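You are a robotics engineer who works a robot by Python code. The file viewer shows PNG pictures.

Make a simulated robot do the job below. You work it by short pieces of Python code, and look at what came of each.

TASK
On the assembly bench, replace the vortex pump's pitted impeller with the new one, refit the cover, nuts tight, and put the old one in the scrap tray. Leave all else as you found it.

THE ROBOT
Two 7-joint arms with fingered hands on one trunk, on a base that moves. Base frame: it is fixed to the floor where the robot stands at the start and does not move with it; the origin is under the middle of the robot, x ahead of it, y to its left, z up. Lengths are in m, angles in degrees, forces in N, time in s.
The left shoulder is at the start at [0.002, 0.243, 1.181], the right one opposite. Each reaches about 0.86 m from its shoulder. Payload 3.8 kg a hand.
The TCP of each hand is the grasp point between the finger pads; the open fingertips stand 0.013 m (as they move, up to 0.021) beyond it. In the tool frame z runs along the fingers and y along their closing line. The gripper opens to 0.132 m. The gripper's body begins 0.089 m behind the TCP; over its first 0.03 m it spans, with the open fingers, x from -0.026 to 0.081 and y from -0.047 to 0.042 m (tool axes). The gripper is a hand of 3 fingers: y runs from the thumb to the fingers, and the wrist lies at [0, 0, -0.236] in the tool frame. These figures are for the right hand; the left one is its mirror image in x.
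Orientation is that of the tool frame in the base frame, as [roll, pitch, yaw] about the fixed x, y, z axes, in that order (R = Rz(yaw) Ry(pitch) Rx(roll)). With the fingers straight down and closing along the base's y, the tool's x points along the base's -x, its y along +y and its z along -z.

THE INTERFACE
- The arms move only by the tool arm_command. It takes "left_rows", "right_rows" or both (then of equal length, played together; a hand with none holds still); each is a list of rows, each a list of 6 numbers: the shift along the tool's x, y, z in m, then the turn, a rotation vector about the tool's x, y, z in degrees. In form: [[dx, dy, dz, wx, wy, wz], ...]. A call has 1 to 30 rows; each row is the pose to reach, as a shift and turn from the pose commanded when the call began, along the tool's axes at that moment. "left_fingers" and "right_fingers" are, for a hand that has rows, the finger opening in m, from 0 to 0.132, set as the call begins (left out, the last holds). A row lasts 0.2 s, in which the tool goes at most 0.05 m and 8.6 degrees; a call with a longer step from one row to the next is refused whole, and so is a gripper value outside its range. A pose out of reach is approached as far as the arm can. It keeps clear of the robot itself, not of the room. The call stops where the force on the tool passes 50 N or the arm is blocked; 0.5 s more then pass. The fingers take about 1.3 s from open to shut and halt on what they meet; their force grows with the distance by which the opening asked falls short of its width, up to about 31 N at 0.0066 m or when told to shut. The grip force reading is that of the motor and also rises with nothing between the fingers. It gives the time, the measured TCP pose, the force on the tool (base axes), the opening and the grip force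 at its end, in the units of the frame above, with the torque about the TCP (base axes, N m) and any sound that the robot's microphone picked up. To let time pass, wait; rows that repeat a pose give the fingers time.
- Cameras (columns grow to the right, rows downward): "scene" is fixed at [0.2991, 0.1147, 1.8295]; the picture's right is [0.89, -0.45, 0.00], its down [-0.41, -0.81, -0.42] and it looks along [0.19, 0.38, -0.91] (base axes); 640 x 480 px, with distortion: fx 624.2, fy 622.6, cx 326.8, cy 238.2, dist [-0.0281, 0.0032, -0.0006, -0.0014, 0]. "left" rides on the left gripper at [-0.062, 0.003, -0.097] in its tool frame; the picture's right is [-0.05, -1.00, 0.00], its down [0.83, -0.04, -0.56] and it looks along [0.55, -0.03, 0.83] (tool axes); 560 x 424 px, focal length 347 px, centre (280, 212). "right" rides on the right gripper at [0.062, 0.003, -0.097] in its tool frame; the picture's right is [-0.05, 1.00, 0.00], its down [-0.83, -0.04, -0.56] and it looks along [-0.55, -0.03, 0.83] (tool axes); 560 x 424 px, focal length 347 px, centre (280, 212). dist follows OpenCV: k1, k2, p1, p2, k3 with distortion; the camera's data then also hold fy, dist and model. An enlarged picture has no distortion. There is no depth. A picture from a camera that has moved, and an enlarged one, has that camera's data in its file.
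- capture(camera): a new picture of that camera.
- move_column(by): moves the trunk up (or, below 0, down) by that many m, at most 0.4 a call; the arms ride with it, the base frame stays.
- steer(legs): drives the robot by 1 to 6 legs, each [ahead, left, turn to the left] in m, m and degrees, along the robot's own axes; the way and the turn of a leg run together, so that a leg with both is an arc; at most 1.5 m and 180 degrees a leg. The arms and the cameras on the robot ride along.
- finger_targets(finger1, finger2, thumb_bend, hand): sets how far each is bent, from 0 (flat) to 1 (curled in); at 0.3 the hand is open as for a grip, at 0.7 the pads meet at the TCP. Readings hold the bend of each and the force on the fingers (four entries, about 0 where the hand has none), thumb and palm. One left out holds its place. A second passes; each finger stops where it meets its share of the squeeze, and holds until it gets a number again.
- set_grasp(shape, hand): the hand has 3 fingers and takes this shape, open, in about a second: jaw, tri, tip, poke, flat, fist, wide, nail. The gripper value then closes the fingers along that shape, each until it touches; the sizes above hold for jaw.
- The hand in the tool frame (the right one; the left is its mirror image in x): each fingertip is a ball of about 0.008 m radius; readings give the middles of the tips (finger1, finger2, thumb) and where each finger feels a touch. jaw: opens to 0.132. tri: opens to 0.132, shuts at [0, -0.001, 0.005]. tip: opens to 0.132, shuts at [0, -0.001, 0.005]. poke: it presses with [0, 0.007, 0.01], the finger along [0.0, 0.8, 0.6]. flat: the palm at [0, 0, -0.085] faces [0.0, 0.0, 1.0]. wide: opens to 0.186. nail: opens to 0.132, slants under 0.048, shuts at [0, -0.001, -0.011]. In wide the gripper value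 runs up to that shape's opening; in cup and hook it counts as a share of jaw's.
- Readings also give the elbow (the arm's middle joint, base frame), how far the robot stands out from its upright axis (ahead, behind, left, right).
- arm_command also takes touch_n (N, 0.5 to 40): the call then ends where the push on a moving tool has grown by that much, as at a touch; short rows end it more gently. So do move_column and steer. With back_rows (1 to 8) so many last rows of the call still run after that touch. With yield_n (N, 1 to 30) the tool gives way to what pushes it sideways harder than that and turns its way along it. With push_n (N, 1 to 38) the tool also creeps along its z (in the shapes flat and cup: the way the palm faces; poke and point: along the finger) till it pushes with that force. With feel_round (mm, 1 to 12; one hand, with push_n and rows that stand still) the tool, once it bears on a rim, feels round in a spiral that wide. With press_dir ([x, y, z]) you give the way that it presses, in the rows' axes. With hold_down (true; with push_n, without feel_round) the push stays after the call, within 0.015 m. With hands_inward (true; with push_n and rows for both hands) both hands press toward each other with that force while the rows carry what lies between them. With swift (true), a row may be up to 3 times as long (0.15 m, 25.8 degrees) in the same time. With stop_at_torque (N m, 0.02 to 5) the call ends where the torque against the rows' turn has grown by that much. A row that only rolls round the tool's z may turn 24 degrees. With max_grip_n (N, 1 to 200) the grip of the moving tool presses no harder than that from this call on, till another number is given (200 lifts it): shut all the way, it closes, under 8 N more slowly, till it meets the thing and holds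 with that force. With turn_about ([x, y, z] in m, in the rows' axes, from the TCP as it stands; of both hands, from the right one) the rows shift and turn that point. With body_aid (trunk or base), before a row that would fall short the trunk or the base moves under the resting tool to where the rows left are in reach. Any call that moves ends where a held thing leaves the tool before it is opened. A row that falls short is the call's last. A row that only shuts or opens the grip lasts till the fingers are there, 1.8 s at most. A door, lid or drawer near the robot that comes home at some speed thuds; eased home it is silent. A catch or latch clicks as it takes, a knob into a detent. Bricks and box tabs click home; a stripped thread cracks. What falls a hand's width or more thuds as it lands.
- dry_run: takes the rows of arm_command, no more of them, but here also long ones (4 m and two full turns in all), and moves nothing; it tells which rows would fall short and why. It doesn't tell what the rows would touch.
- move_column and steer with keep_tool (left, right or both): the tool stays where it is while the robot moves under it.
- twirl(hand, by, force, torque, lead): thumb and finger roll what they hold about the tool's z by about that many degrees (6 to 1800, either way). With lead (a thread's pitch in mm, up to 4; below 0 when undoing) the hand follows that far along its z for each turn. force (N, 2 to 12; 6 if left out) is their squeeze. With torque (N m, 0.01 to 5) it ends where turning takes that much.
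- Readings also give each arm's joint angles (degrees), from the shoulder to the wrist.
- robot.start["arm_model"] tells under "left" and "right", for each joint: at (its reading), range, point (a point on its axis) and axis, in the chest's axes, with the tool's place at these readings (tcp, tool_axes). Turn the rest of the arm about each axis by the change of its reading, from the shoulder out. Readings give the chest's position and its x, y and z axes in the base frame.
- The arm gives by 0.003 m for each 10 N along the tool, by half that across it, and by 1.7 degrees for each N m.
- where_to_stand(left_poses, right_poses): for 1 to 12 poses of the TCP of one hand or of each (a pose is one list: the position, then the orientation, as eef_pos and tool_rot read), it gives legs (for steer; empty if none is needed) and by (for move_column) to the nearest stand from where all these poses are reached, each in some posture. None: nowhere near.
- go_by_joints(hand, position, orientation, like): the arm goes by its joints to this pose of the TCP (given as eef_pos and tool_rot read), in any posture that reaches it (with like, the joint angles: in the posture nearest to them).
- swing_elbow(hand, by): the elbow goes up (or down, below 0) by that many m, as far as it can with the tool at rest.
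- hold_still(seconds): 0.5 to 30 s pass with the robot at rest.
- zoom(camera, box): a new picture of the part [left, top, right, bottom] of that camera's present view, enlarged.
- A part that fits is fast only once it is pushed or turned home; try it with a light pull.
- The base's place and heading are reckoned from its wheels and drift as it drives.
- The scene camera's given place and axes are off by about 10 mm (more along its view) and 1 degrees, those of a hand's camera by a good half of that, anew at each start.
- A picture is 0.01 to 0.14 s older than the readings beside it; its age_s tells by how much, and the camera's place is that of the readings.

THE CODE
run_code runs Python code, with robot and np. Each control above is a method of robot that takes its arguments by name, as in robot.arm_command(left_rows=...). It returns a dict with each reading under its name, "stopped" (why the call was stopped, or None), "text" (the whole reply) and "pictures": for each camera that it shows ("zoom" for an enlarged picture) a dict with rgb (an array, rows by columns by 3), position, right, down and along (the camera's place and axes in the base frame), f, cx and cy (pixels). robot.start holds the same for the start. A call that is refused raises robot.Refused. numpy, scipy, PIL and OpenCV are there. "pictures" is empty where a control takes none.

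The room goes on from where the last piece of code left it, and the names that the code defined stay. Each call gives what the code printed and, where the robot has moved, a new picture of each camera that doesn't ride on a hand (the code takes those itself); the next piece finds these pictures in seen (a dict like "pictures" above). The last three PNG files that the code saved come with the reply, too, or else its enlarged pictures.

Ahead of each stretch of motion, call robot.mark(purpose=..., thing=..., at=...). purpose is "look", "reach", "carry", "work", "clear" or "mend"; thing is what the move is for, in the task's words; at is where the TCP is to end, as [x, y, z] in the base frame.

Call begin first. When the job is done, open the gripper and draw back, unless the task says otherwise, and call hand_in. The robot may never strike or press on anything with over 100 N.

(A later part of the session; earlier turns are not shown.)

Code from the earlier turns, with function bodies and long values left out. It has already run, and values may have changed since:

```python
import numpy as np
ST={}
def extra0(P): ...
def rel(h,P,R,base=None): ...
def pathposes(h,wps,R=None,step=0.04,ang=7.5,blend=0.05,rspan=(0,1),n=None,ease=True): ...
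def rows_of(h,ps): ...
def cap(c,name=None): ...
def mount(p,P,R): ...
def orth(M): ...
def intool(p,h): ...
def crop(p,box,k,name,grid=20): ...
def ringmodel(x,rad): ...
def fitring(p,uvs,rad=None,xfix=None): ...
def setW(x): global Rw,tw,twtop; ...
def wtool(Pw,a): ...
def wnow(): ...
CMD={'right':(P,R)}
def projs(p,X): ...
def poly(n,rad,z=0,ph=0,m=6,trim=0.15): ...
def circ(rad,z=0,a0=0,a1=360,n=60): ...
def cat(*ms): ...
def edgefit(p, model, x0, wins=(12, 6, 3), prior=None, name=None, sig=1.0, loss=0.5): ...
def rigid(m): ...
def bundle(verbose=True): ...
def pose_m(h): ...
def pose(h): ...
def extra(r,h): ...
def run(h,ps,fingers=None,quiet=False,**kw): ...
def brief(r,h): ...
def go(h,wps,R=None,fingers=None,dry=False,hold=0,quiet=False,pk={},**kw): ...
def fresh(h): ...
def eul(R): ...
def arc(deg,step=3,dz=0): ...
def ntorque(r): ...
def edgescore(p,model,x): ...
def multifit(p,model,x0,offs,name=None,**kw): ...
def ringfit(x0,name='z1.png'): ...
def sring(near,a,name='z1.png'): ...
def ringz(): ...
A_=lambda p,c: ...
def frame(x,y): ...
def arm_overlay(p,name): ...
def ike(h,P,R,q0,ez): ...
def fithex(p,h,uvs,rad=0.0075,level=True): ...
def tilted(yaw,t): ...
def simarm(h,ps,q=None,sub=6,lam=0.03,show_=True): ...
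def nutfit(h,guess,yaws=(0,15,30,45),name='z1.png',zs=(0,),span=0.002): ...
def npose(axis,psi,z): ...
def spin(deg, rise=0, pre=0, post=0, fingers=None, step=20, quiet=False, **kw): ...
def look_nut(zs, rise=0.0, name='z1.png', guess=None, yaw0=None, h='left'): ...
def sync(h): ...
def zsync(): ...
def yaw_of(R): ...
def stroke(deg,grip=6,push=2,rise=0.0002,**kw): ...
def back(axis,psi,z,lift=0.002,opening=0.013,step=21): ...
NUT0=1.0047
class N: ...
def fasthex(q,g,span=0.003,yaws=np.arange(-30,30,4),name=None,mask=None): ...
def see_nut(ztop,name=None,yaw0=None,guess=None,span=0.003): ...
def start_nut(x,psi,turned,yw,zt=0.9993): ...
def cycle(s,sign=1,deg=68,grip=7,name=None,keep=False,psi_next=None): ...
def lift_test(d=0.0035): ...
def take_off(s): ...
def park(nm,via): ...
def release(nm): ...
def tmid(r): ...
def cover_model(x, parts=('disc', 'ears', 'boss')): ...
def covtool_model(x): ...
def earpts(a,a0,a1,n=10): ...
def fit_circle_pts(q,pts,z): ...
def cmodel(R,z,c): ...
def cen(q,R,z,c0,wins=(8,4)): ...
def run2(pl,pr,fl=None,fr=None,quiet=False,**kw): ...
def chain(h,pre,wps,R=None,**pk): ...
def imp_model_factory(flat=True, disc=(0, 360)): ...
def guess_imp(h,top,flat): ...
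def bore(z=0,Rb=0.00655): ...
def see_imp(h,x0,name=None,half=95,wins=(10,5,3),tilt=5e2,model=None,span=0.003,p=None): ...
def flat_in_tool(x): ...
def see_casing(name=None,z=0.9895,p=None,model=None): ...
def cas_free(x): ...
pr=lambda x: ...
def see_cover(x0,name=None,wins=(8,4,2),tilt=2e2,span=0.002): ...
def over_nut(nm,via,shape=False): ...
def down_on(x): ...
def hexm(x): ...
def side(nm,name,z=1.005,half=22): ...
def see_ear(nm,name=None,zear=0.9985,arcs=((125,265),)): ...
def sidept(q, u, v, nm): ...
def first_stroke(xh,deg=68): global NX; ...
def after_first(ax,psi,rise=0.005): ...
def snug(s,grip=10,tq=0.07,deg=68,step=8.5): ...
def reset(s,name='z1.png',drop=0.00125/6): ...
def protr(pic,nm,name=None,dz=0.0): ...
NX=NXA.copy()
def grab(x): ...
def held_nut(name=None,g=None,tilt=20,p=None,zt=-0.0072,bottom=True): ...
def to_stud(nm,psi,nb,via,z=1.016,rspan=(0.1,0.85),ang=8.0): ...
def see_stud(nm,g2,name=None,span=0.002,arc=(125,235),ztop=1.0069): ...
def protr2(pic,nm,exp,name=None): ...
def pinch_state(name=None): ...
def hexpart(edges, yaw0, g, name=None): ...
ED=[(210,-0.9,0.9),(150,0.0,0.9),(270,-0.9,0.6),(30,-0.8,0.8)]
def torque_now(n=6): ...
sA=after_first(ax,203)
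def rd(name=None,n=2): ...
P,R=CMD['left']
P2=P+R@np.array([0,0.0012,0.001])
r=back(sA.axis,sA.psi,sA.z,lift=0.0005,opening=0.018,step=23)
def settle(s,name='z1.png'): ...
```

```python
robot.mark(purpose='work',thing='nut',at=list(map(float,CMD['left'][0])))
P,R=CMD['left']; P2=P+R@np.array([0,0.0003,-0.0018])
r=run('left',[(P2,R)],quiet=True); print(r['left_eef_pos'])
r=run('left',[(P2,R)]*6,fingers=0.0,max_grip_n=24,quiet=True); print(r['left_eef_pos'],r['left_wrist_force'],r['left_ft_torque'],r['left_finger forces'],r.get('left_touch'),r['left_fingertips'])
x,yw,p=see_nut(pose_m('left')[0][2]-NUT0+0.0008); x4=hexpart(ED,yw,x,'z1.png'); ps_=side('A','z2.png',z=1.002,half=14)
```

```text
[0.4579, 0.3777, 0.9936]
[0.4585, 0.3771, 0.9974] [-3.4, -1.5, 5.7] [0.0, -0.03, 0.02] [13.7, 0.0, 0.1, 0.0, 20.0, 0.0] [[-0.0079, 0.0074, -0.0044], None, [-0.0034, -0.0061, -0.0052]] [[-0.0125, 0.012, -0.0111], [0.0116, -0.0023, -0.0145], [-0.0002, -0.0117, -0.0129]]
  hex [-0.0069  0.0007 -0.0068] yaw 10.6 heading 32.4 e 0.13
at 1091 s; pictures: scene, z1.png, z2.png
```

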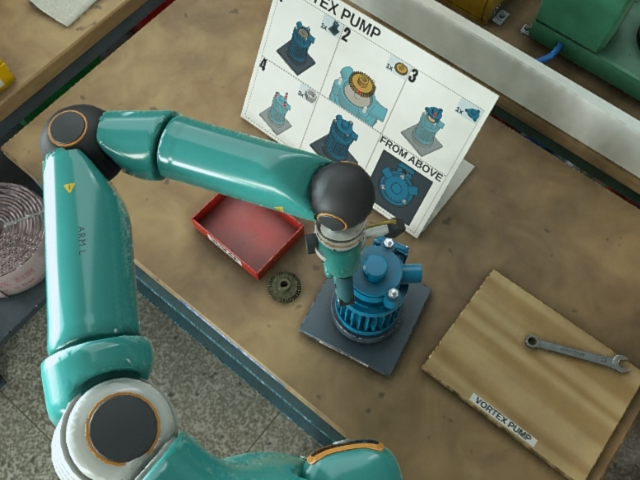

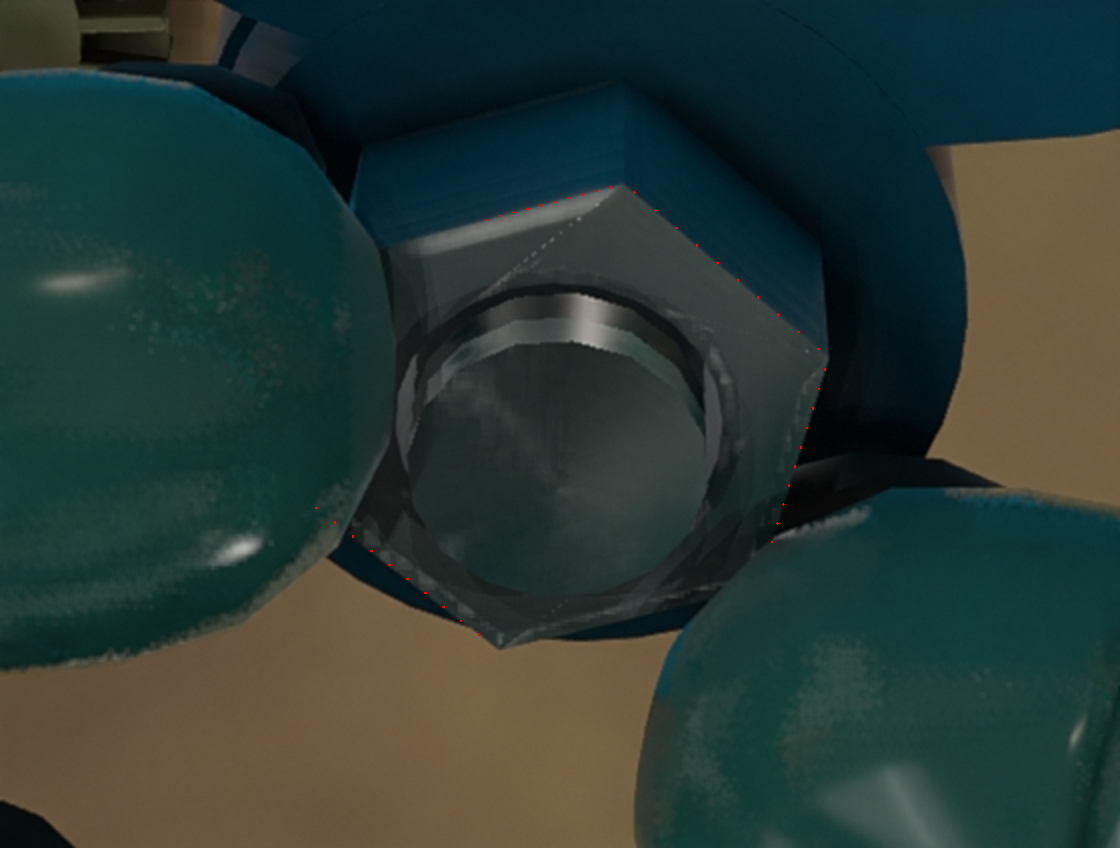

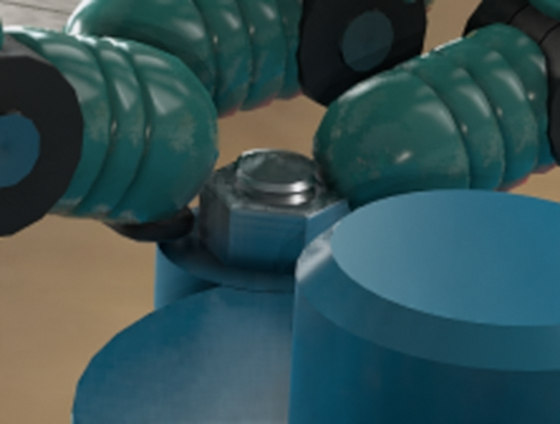

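```python
r=spin(-20,rise=-0.0003,step=3.4,post=1,stop_at_torque=0.19,quiet=True); print(r['stopped'],r['left_eef_pos'],r['left_tool_rot'],r['left_finger forces'],r.get('left_touch')); extra(r,'zz')
x4=hexpart(ED,0,x4[:3],'z1.png'); T=torque_now(3)
```

```text
None [0.4593, 0.3782, 0.9969] [179.8, 0.2, 143.5] [29.9, 0.0, 0.1, 0.0, 23.7, 0.0] [[-0.0102, 0.0067, -0.0059], None, [-0.0022, -0.0016, -0.0067]]
  hex [-0.0072  0.001  -0.0061] yaw -4.3 heading 27.8 e 0.09
  T [0.17 0.16 0.18] axis mean 0.183 F [-2.6 -0.6  9. ]
at 1096 s; pictures: scene, z1.png
```

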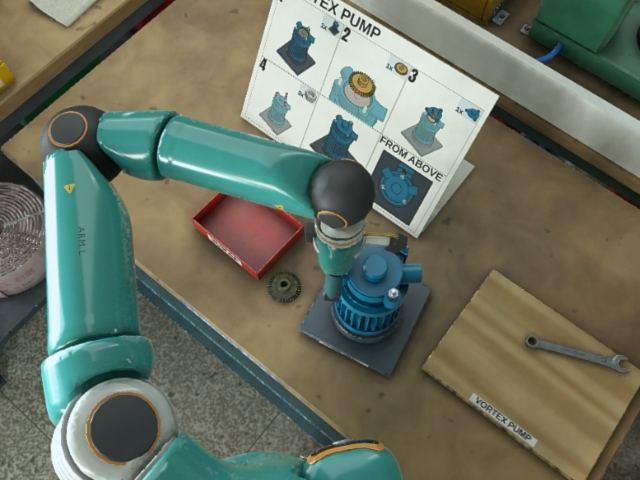

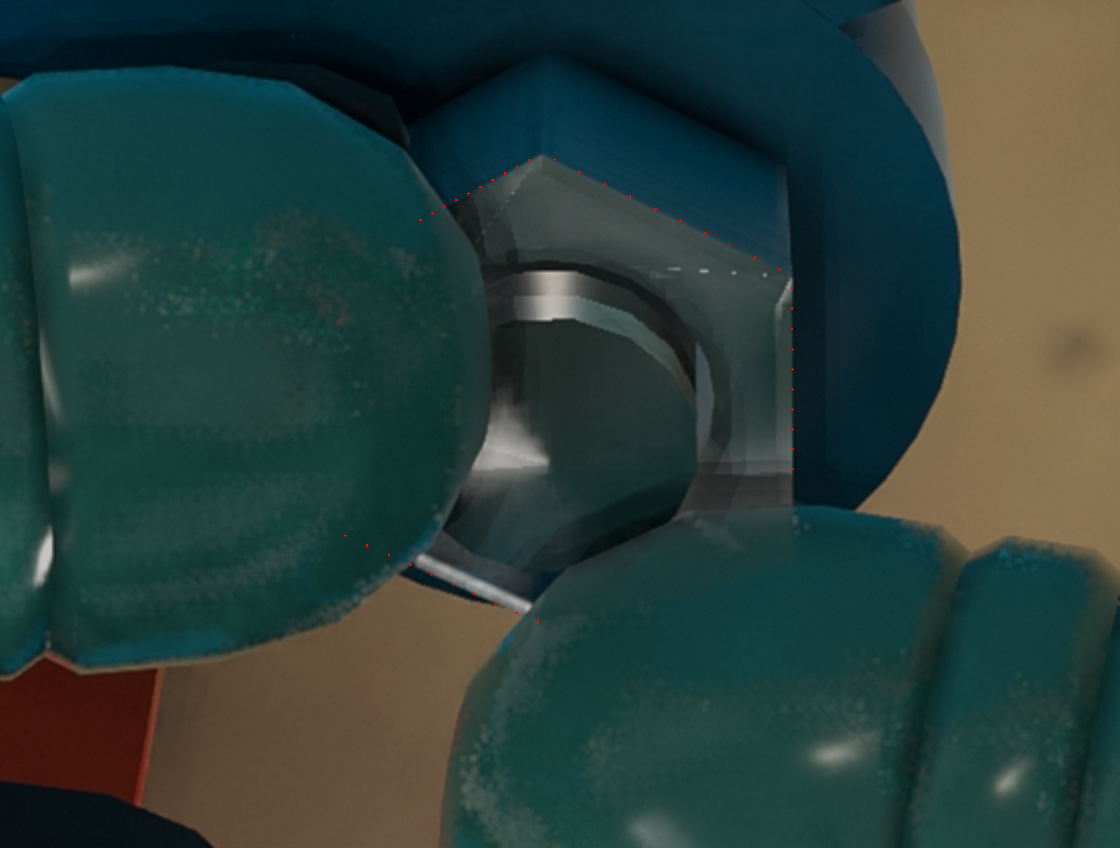

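```python
r=spin(-7,rise=0,step=2.4,post=1,stop_at_torque=0.07,quiet=True); print(r['stopped'],r['left_ft_torque'],r['left_wrist_force'],r['left_tool_rot'],r['left_finger forces'],r.get('left_touch')); extra(r,'zz')
x4=hexpart(ED[:3],-7,x4[:3],'z1.png'); T=torque_now(2)
```

```text
None [-0.07, -0.07, 0.24] [-3.9, 2.2, 9.2] [179.7, 0.4, 136.8] [34.1, 0.1, 0.0, 0.1, 24.8, 0.0] [[-0.0109, 0.0067, -0.0063], None, [-0.0025, -0.0018, -0.0067]]
  hex [-0.0072  0.001  -0.0061] yaw -8.1 heading 24.8 e 0.15
  T [0.21 0.24] axis mean 0.236 F [-5.6  3.1  9.9]
at 1098 s; pictures: scene, z1.png
```

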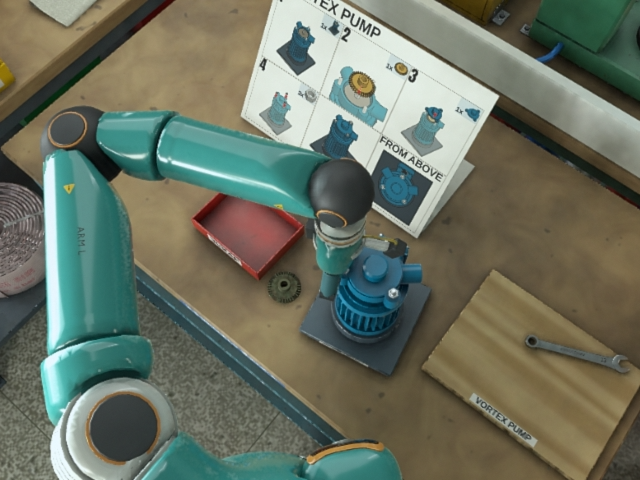

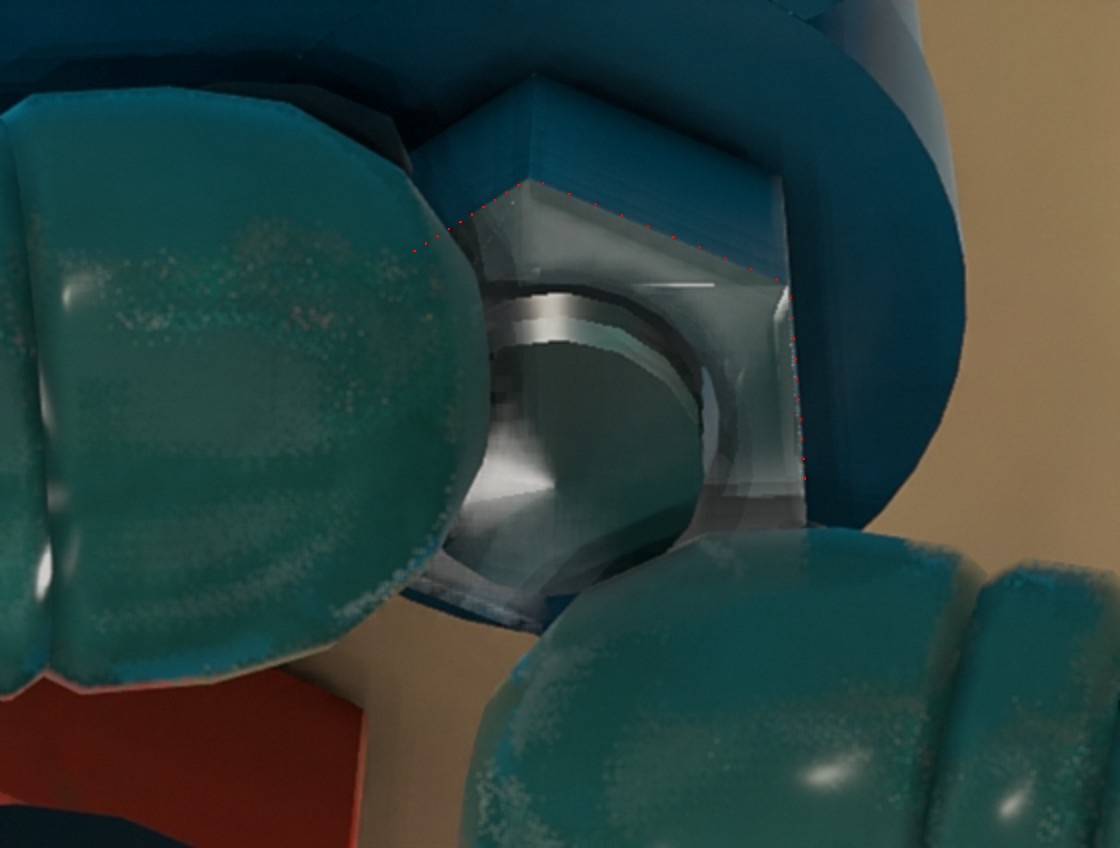

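```python
print(ST['left_joint angles'],ST['left_elbow'],ST.get("left joints allow a turn about the tool's z of"))
for psi in(90,60,52):
    Pn,Rn=npose([0.5415,0.3815],psi,0.996)
    for ez in(1.20,1.23,1.26,1.30,1.34):
        q0=np.array(ST['left_joint angles']); q0[6]=-150
        print(psi,ez,ike('left',Pn,Rn,q0,ez)[:3])
for psi in(90,45):
    Pn,Rn=npose([0.5428,0.3825],psi,0.996); print('right',psi,ike('right',Pn,Rn,[128,6,-98,60,126,-74,110],1.31)[:3])
```

```text
[75.2, 73.6, -57.3, 125.9, -84.5, 92.6, -87.5] [0.2262, 0.5719, 1.2155] [80.0, -260.0]
90 1.2 (array([  79.,   61.,  -59.,  107.,  -88.,   96., -141.]), np.float64(0.0), array([0.292, 0.549, 1.2  ]))
90 1.23 (array([  86.,   64.,  -69.,  107.,  -85.,   90., -142.]), np.float64(0.0), array([0.29 , 0.548, 1.23 ]))
90 1.26 (array([  93.,   66.,  -79.,  107.,  -81.,   84., -143.]), np.float64(0.0), array([0.289, 0.544, 1.26 ]))
90 1.3 (array([ 104.,   66.,  -94.,  107.,  -75.,   75., -144.]), np.float64(0.0), array([0.289, 0.533, 1.3  ]))
90 1.34 (array([ 116.,   64., -110.,  107.,  -69.,   67., -147.]), np.float64(0.0), array([0.293, 0.514, 1.34 ]))
60 1.2 (array([  79.,   61.,  -60.,  106.,  -88.,   96., -172.]), np.float64(0.0), array([0.295, 0.547, 1.2  ]))
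60 1.23 (array([  86.,   63.,  -69.,  107.,  -85.,   90., -172.]), np.float64(0.0), array([0.292, 0.547, 1.23 ]))
60 1.26 (array([  91.,   65.,  -76.,  107.,  -82.,   86., -172.]), np.float64(1.2), array([0.292, 0.545, 1.249]))
60 1.3 (array([  95.,   65.,  -82.,  107.,  -80.,   82., -172.]), np.float64(3.0), array([0.292, 0.541, 1.267]))
60 1.34 (array([  99.,   65.,  -87.,  108.,  -79.,   79., -172.]), np.float64(4.6), array([0.292, 0.538, 1.281]))
52 1.2 (array([  80.,   60.,  -60.,  110.,  -90.,   96., -172.]), np.float64(24.9), array([0.298, 0.546, 1.201]))
52 1.23 (array([  81.,   61.,  -62.,  110.,  -89.,   95., -172.]), np.float64(24.9), array([0.298, 0.546, 1.208]))
52 1.26 (array([  83.,   62.,  -65.,  111.,  -88.,   93., -172.]), np.float64(25.0), array([0.297, 0.546, 1.216]))
52 1.3 (array([  85.,   62.,  -68.,  111.,  -87.,   91., -172.]), np.float64(25.2), array([0.296, 0.546, 1.225]))
52 1.34 (array([  87.,   63.,  -71.,  111.,  -86.,   89., -172.]), np.float64(25.6), array([0.296, 0.545, 1.235]))
right 90 (array([ 131.,  -10., -131.,   41.,  164.,  -71.,   75.]), np.float64(0.2), array([0.461, 0.11 , 1.303]))
right 45 (array([ 131.,   -9., -131.,   42.,  164.,  -71.,  120.]), np.float64(0.1), array([0.463, 0.108, 1.304]))
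at 1098 s; pictures: none, as the robot has not moved
```

```python
P,R=CMD['left']; robot.mark(purpose='clear',thing='nut',at=list(map(float,P+[0,0,0.02])))
r=run('left',[(P+[0,0,0.002],R)]*2+[(P+[0,0,0.005],R),(P+[0,0,0.014],R)],fingers=0.021,quiet=True); extra(r,'zz')
x,yw,p=see_nut(r['left_eef_pos'][2]-NUT0,name='z3.png',span=0.004); print('A',x,yw,'heading',(yaw_of(fresh('left')[1])-yw)%60); A_end=p
sync('left'); P,R=CMD['left']; Pn,Rn=npose([0.5415,0.3815],88,1.012)
robot.mark(purpose='reach',thing='nut',at=[float(Pn[0]),float(Pn[1]),0.997])
ps=pathposes('left',[P+[0,0,0.025],Pn+[0,0,0.024],Pn],Rn,step=0.02,blend=0.015,rspan=(0.12,0.85))
print(len(ps),robot.dry_run(left_rows=rows_of('left',ps+[npose([0.5415,0.3815],88,0.996),npose([0.5415,0.3815],62,0.996)]))['text'])
for p_,R_ in ps: print(p_.round(3),round(yaw_of(R_)%360))
```

```text
A [-0.0056  0.0011  0.0032] -9.553058172532324 heading 25.75554779138605
11 every row is in reach
left fingertips at the last pose, as now bent (base frame): [[0.555, 0.368, 1.005], [0.563, 0.391, 1.005], [0.527, 0.397, 1.006]]
[0.462 0.379 1.014] 136
[0.463 0.379 1.026] 134
[0.473 0.38  1.033] 127
[0.486 0.382 1.034] 120
[0.498 0.383 1.034] 113
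[0.511 0.384 1.035] 106
[0.524 0.386 1.035] 99
[0.536 0.387 1.034] 92
[0.542 0.388 1.024] 88
[0.542 0.388 1.015] 88
[0.542 0.388 1.012] 88
at 1099 s; pictures: scene, z3.png
```

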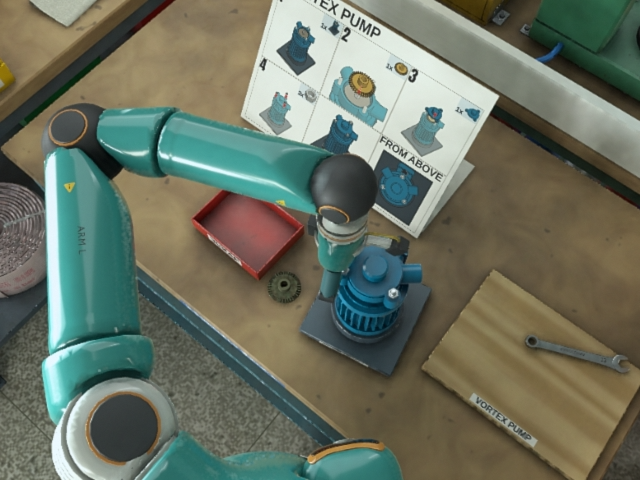

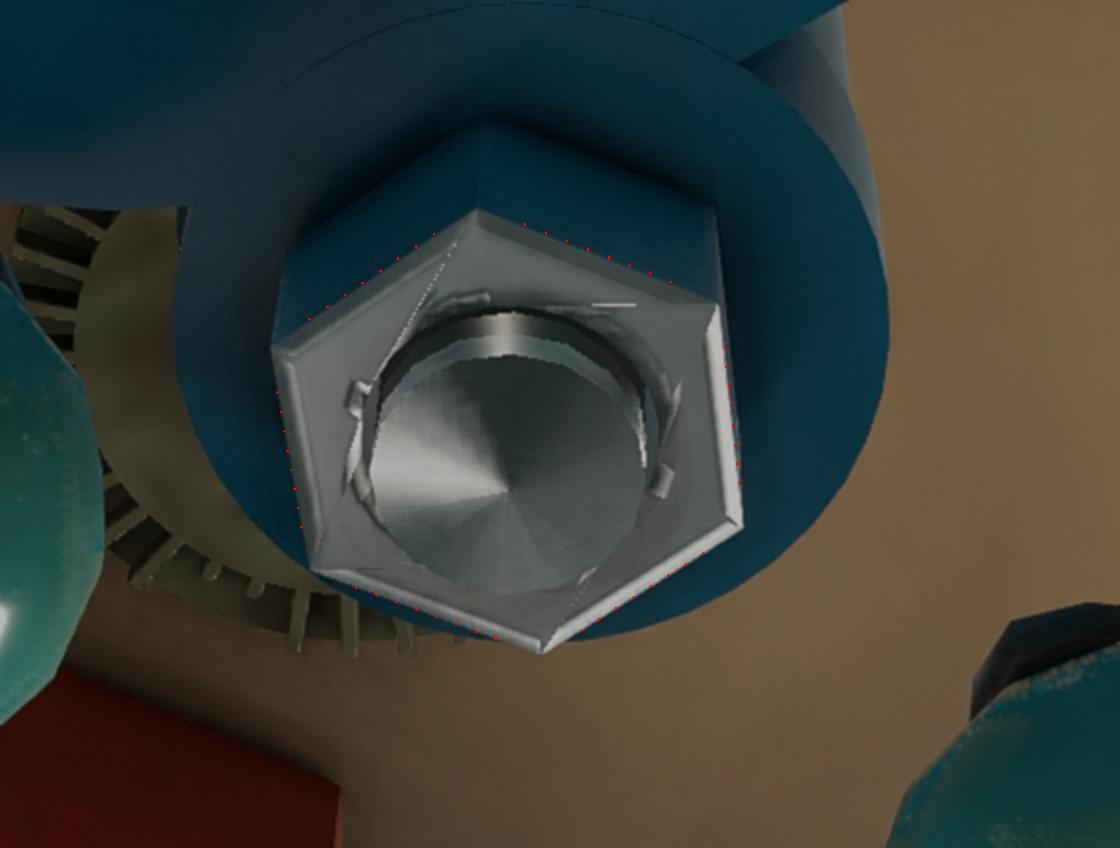

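```python
r=run('left',ps); x,yw,p=see_nut(r['left_eef_pos'][2]-NUT0+0.0008,name='z1.png',span=0.0045); print(x,yw,(yaw_of(fresh('left')[1])-yw)%60)
cap('left','l1.png'); ps_=side('B','z2.png',z=1.008,half=30)
```

```text
stopped: None | t 1101.4
 pos [0.5402, 0.3892, 1.0125] rot [-179.6, 0.1, 88.0] F [-0.2, 0.4, 0.0] T [0.01, -0.02, 0.0] w 0.0208 gf 0.0 ff [0.0, 0.1, 0.0, 0.1, 0.1, 0.0] q [80.2, 62.0, -58.3, 106.8, -86.3, 97.9, -143.4]
[-0.0052  0.0029  0.0089] 0.2671559158808705 27.82161394667216
at 1101 s; pictures: scene, z1.png, l1.png, z2.png
```

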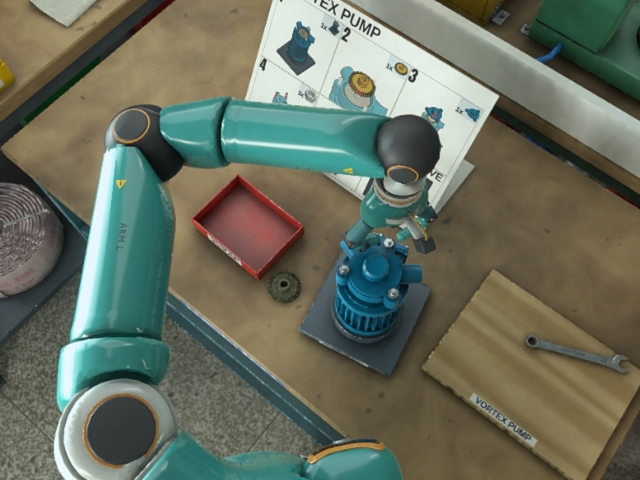

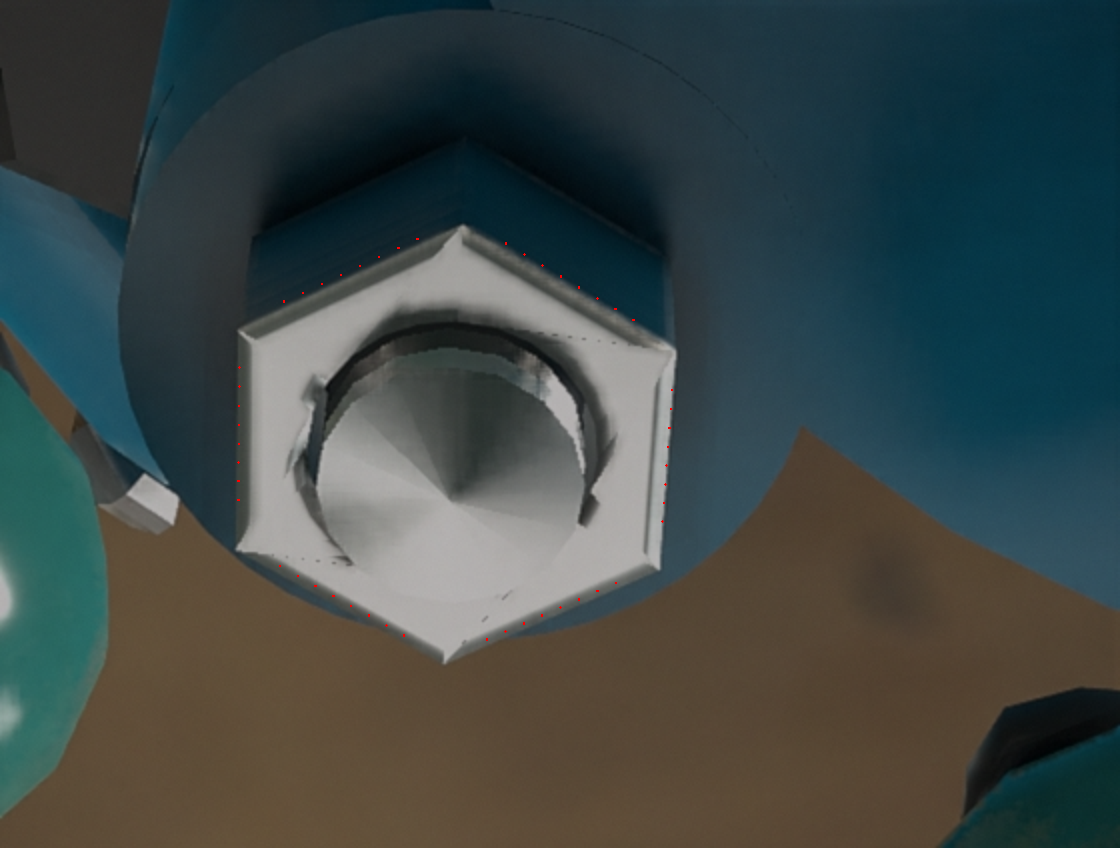

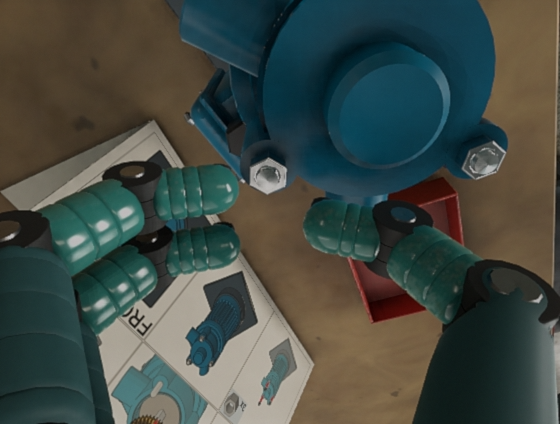

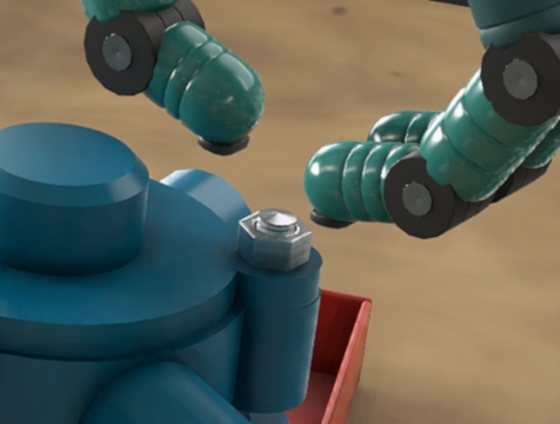

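```python
print(ST['right_eef_pos'],ST['right_tool_rot'],ST['right_joint angles'],ST['right_elbow'],ST['right_wrist_force'],ST['chest position'],ST['chest axes'],ST['trunk travel left (down, up)'],ST['robot x, y, heading'])
cap('right','r1.png')
```

```text
[0.7246, 0.0678, 1.1486] [-170.5, 20.1, -51.7] [108.2, 72.0, -80.7, 94.6, 123.3, -77.8, -147.4] [0.6173, -0.285, 1.3208] [-0.8, -0.2, 0.6] [0.2047, 0.0257, 1.185] [[0.912, 0.3957, -0.1078], [-0.398, 0.9174, 0.0], [0.0989, 0.0429, 0.9942]] [-0.484, -0.002] [0.2227, 0.0298, 23.2]
at 1101 s; pictures: r1.png
```

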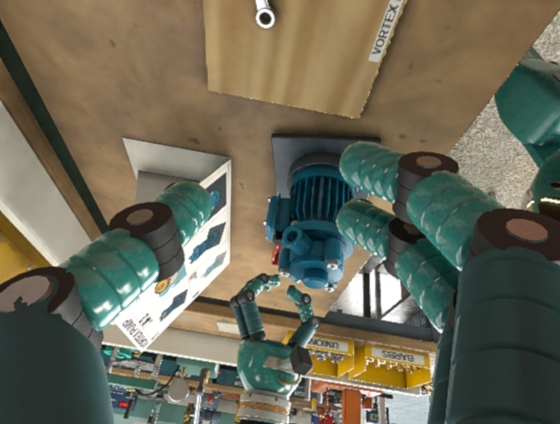

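```python
P,R=CMD['left']; e=x-NX-[0,0.0005,0]; e[2]=0; d=R@e
r=go('left',[P+d+[0,0,-0.006],P+d+[0,0,-0.017]],R,fingers=0.018,pk=dict(step=0.004,blend=0.003,ease=False),touch_n=2.6); print(r.get('left_touch'))
x,yw,p=see_nut(r['left_eef_pos'][2]-NUT0+0.0008,name='z1.png'); print(x,yw); ps_=side('B','z2.png',z=1.004,half=24)
```

```text
stopped: None | t 1102.8
 pos [0.5426, 0.39, 0.9953] rot [-179.6, 0.1, 88.1] F [-1.1, -0.1, 2.3] T [0.02, 0.07, 0.01] w 0.018 gf 0.1 ff [0.0, 0.0, 0.0, 0.1, 0.1, 0.1] q [78.7, 61.4, -59.1, 106.6, -88.1, 96.5, -143.7]
None
[-0.0054  0.0006 -0.0079] 2.5642729334146566
at 1103 s; pictures: scene, z1.png, z2.png
```

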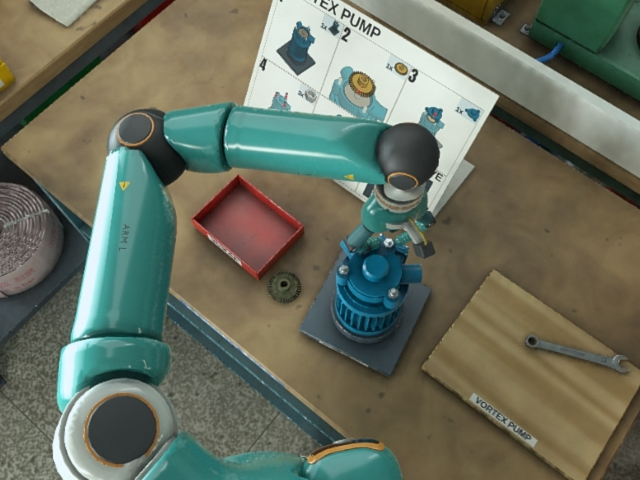

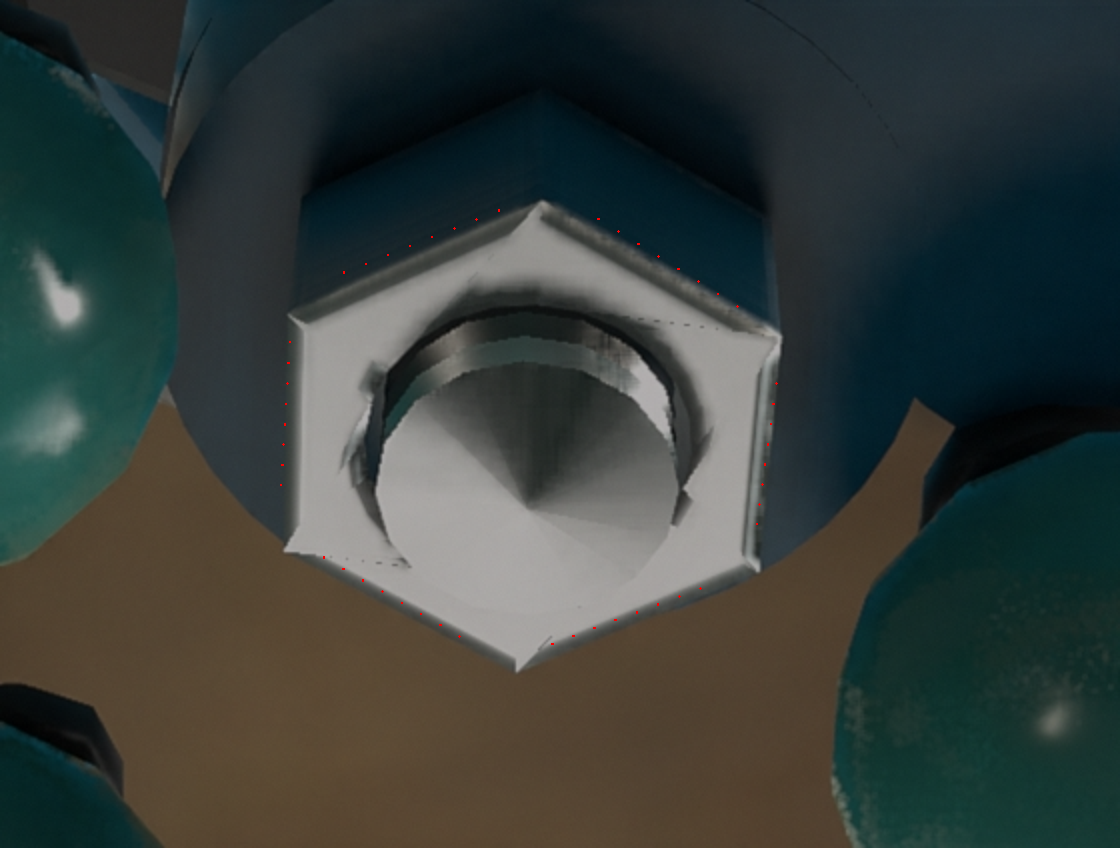

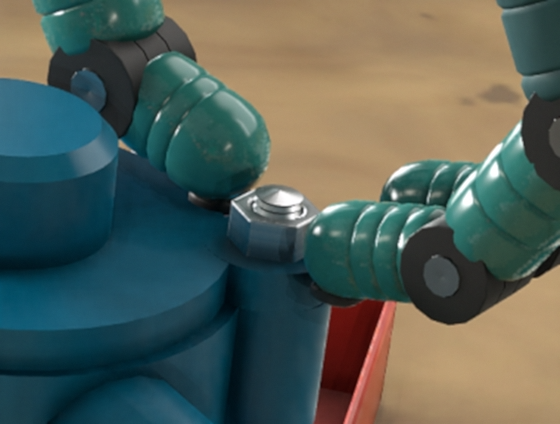

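```python
robot.mark(purpose='work',thing='nut',at=list(map(float,CMD['left'][0])))
P,R=CMD['left']; P2=P+R@np.array([0.001,0.0002,-0.0005])
r=run('left',[(P2,R)]*6,fingers=0.0,max_grip_n=22,quiet=True); print(r['left_eef_pos'],r['left_wrist_force'],r['left_ft_torque'],r['left_finger forces'],r.get('left_touch'))
r=spin(-26,rise=-0.0003,step=4.4,post=1,stop_at_torque=0.19,quiet=True); print(r['stopped'],r['left_eef_pos'],r['left_tool_rot'],r['left_ft_torque'],r['left_finger forces'],r.get('left_touch'),r['left_joint angles']); extra(r,'zz')
x,yw,p=see_nut(r['left_eef_pos'][2]-NUT0+0.0008); x4=hexpart(ED,yw,x,'z1.png'); T=torque_now(2)
```

```text
[0.544, 0.392, 0.9966] [-1.0, 5.6, 3.2] [-0.1, -0.09, 0.01] [10.5, 0.0, 0.1, 0.1, 18.5, 0.1] [[-0.0101, 0.0061, -0.0039], None, [-0.0029, -0.0013, -0.0084]]
None [0.5482, 0.3895, 0.9971] [-179.8, 0.1, 62.1] [-0.1, 0.09, 0.06] [9.1, 0.1, 0.0, 0.1, 9.0, 0.1] [[-0.0112, 0.0041, -0.0071], None, [-0.0014, -0.0007, -0.0098]] [78.9, 60.6, -58.8, 105.4, -88.5, 96.8, -170.1]
  hex [-0.0079 -0.0023 -0.0068] yaw -17.5 heading 19.4 e 0.13
  T [0.1  0.11] axis mean 0.068 F [7.1 0.4 8.2]
at 1108 s; pictures: scene, z1.png
```

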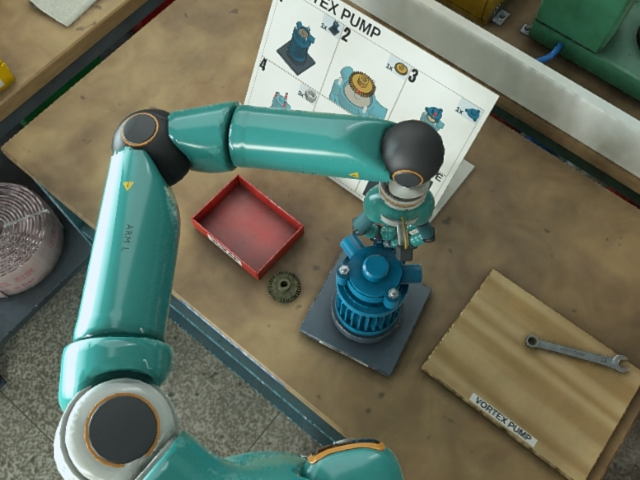

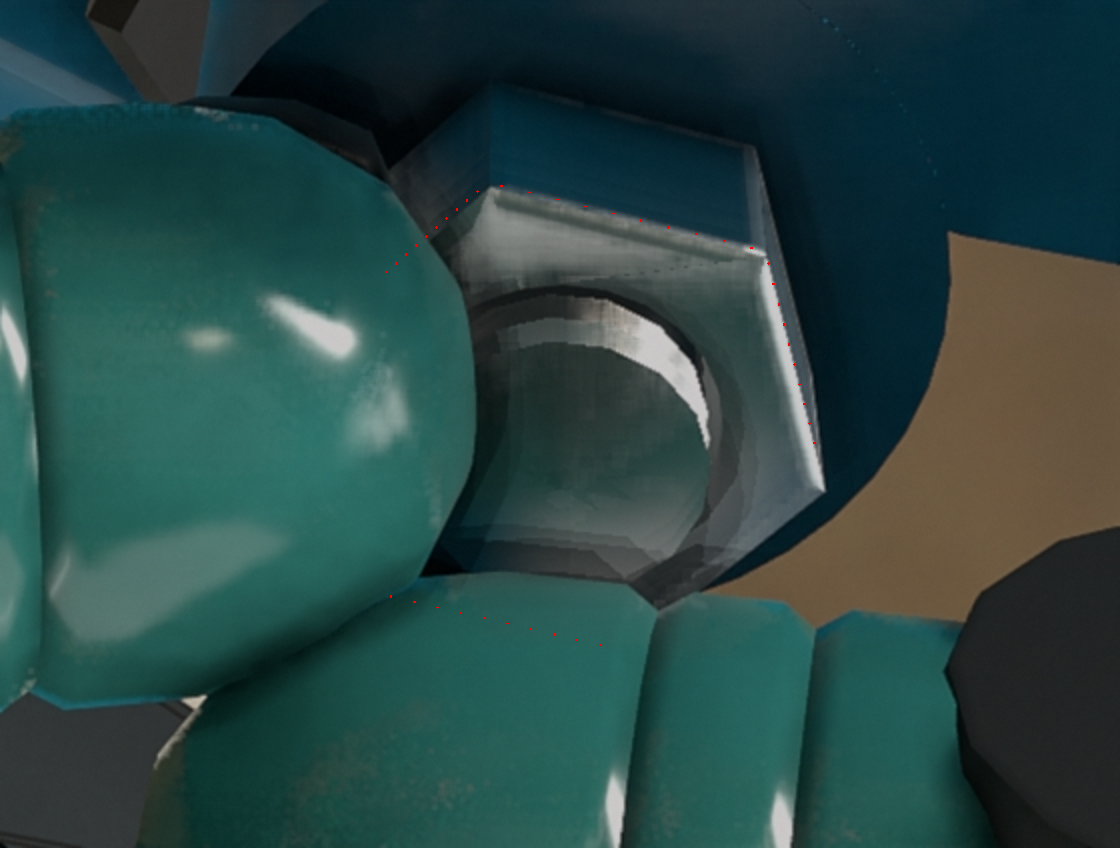

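```python
robot.mark(purpose='mend',thing='nut',at=list(map(float,CMD['left'][0])))
P,R=CMD['left']; sB=N(); sB.axis=P+R@NX; sB.psi=89; sB.z=P[2]+0.002; sB.rise=0; sB.zt=0.998
r=back(sB.axis,sB.psi,sB.z,lift=0.001,opening=0.018,step=14); print(r['left_eef_pos'],r['left_wrist_force'],r['left_fingertips'])
x,yw,p=see_nut(r['left_eef_pos'][2]-NUT0+0.0008,name='z1.png',span=0.004); print(x,yw,(yaw_of(fresh('left')[1])-yw)%60); ps_=side('B','z2.png',z=1.004,half=24)
```

```text
[0.5433, 0.3908, 0.9956] [-0.1, -0.1, 0.8] [[-0.0122, 0.0169, -0.0108], [0.0116, 0.0173, -0.011], [-0.0003, -0.0187, -0.0121]]
[-0.0071  0.0014 -0.0071] 7.974945517719256 21.079483972923555
at 1111 s; pictures: scene, z1.png, z2.png
```

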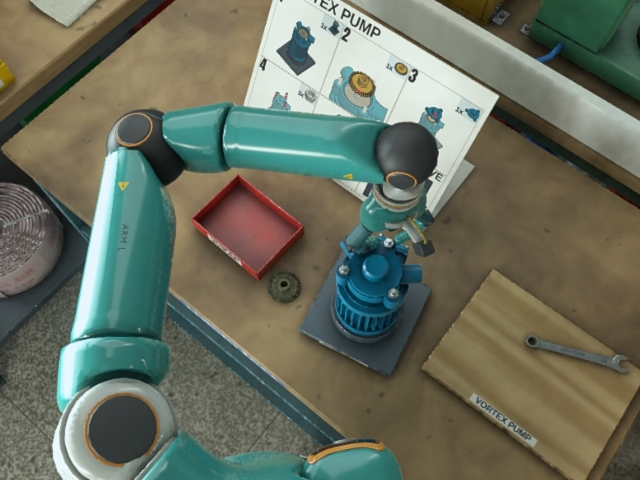

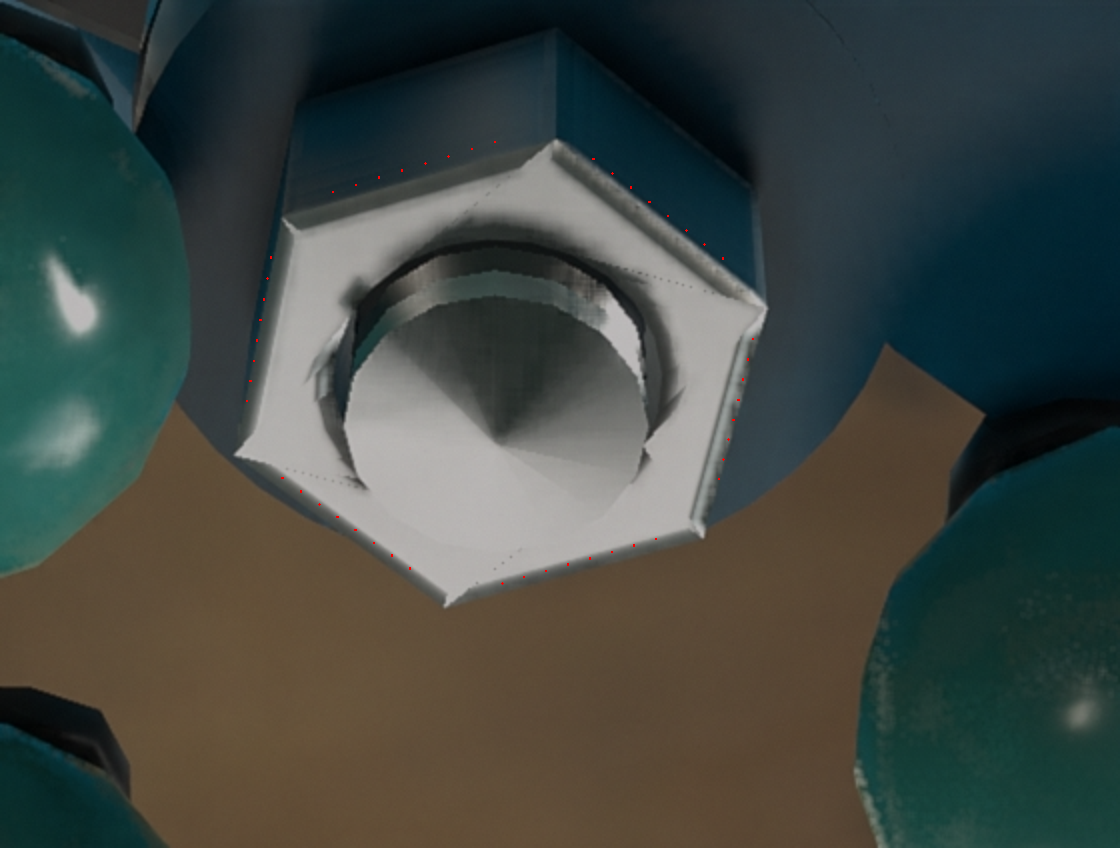

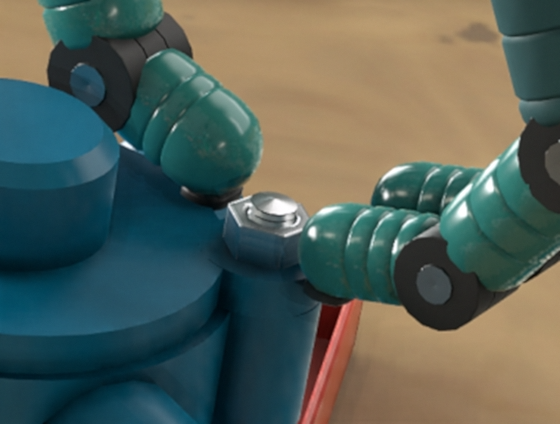

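```python
P,R=CMD['left']; P2=P+R@np.array([-0.0011,0.001,-0.0018])
r=run('left',[(P2,R)]*5,fingers=0.0,max_grip_n=7,quiet=True); print(r['left_eef_pos'],r['left_wrist_force'],r['left_ft_torque'],r['left_finger forces'],r.get('left_touch'),r['left_fingertips'])
x,yw,p=see_nut(r['left_eef_pos'][2]-NUT0+0.0008); x4=hexpart(ED,yw,x,'z1.png'); ps_=side('B','z2.png',z=1.004,half=18)
```

```text
[0.5421, 0.3887, 0.998] [-2.4, 0.6, 0.5] [0.05, 0.0, 0.01] [2.2, 0.1, 0.0, 0.0, 4.6, 0.1] [[-0.0081, 0.0061, -0.0077], None, [-0.0051, -0.0073, -0.0052]] [[-0.012, 0.0117, -0.0109], [0.012, 0.0052, -0.0124], [0.0005, -0.0119, -0.012]]
  hex [-0.0045  0.0002 -0.0048] yaw 9.0 heading 19.9 e 0.09
at 1113 s; pictures: scene, z1.png, z2.png
```

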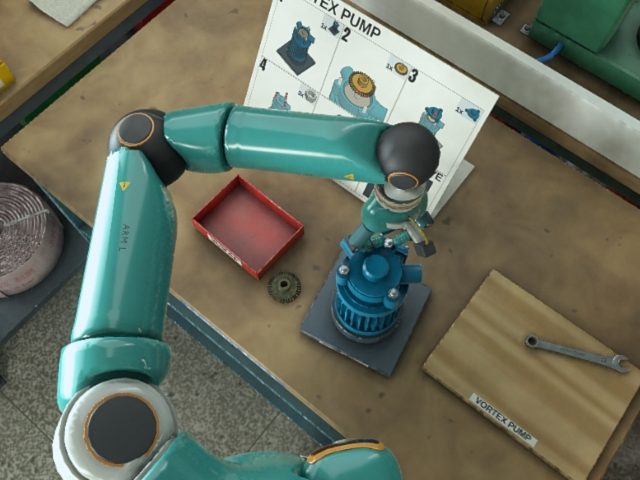

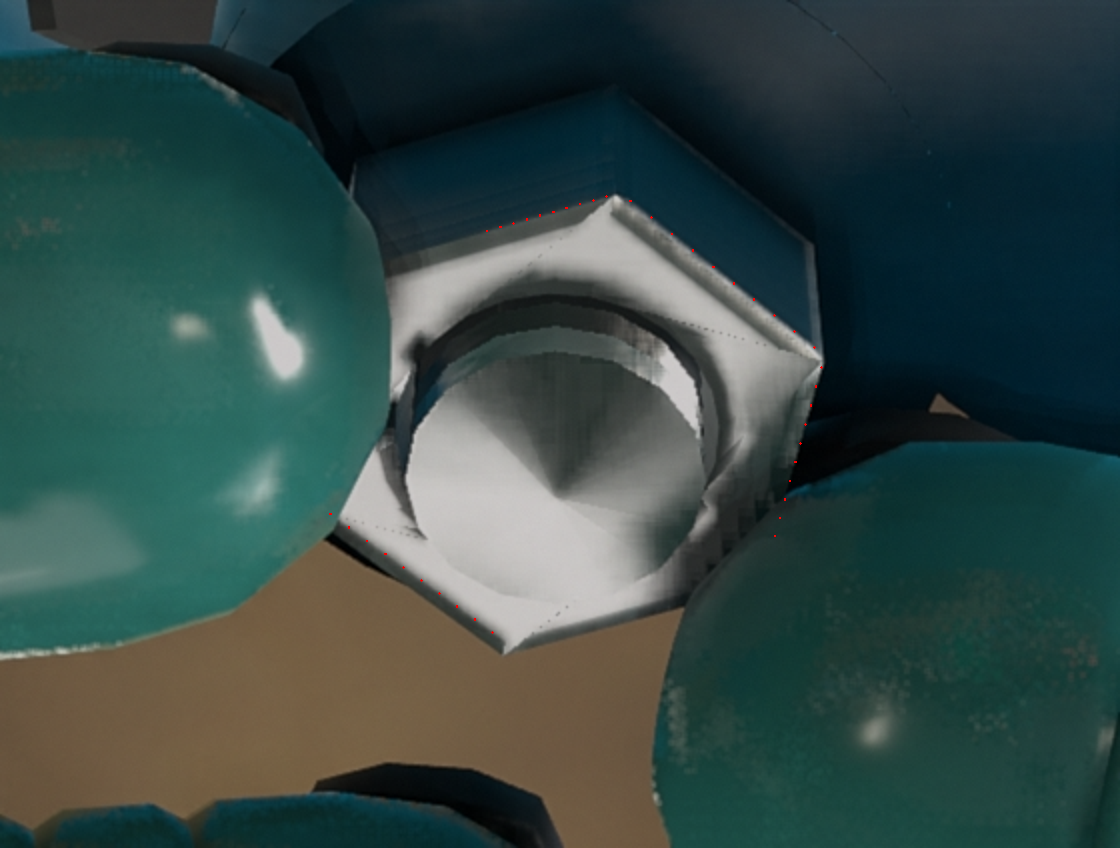

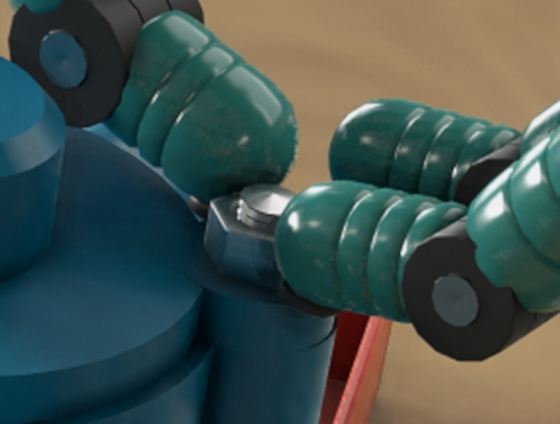

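```python
robot.mark(purpose='work',thing='nut',at=list(map(float,CMD['left'][0])))
P,R=CMD['left']; P2=P+R@np.array([0.0006,-0.0003,0.001])
r=run('left',[(P2,R)]*3,fingers=0.0,max_grip_n=25,quiet=True); print(r['left_eef_pos'],r['left_wrist_force'],r['left_ft_torque'],r['left_finger forces'],r.get('left_touch'))
r=spin(-27,rise=-0.0003,step=3.9,post=1,stop_at_torque=0.21,quiet=True); print(r['stopped'],r['left_eef_pos'],r['left_tool_rot'],r['left_ft_torque'],r['left_finger forces'],r.get('left_touch'),r['left_joint angles']); extra(r,'zz')
x4=hexpart(ED[:3],-5,np.array([-0.006,0.001,-0.0056]),'z1.png'); T=torque_now(3)
```

```text
[0.543, 0.3899, 0.9967] [-5.4, -0.4, 3.3] [-0.05, 0.0, 0.02] [12.8, 0.1, 0.0, 0.1, 21.1, 0.1] [[-0.0067, 0.0068, -0.004], None, [-0.0044, -0.007, -0.0041]]
None [0.5455, 0.3895, 0.9968] [-179.8, 0.3, 62.1] [0.01, 0.01, 0.11] [13.3, 0.0, 0.0, 0.1, 22.3, 0.0] [[-0.0109, 0.0075, -0.0062], None, [-0.0029, -0.0059, -0.0034]] [78.5, 60.7, -58.3, 105.8, -88.3, 97.2, -169.9]
  hex [-0.0052  0.0014 -0.0056] yaw -1.5 heading 3.5 e 0.26
  T [0.14 0.16 0.14] axis mean 0.183 F [-6.3  0.9  2.5]
at 1117 s; pictures: scene, z1.png
```

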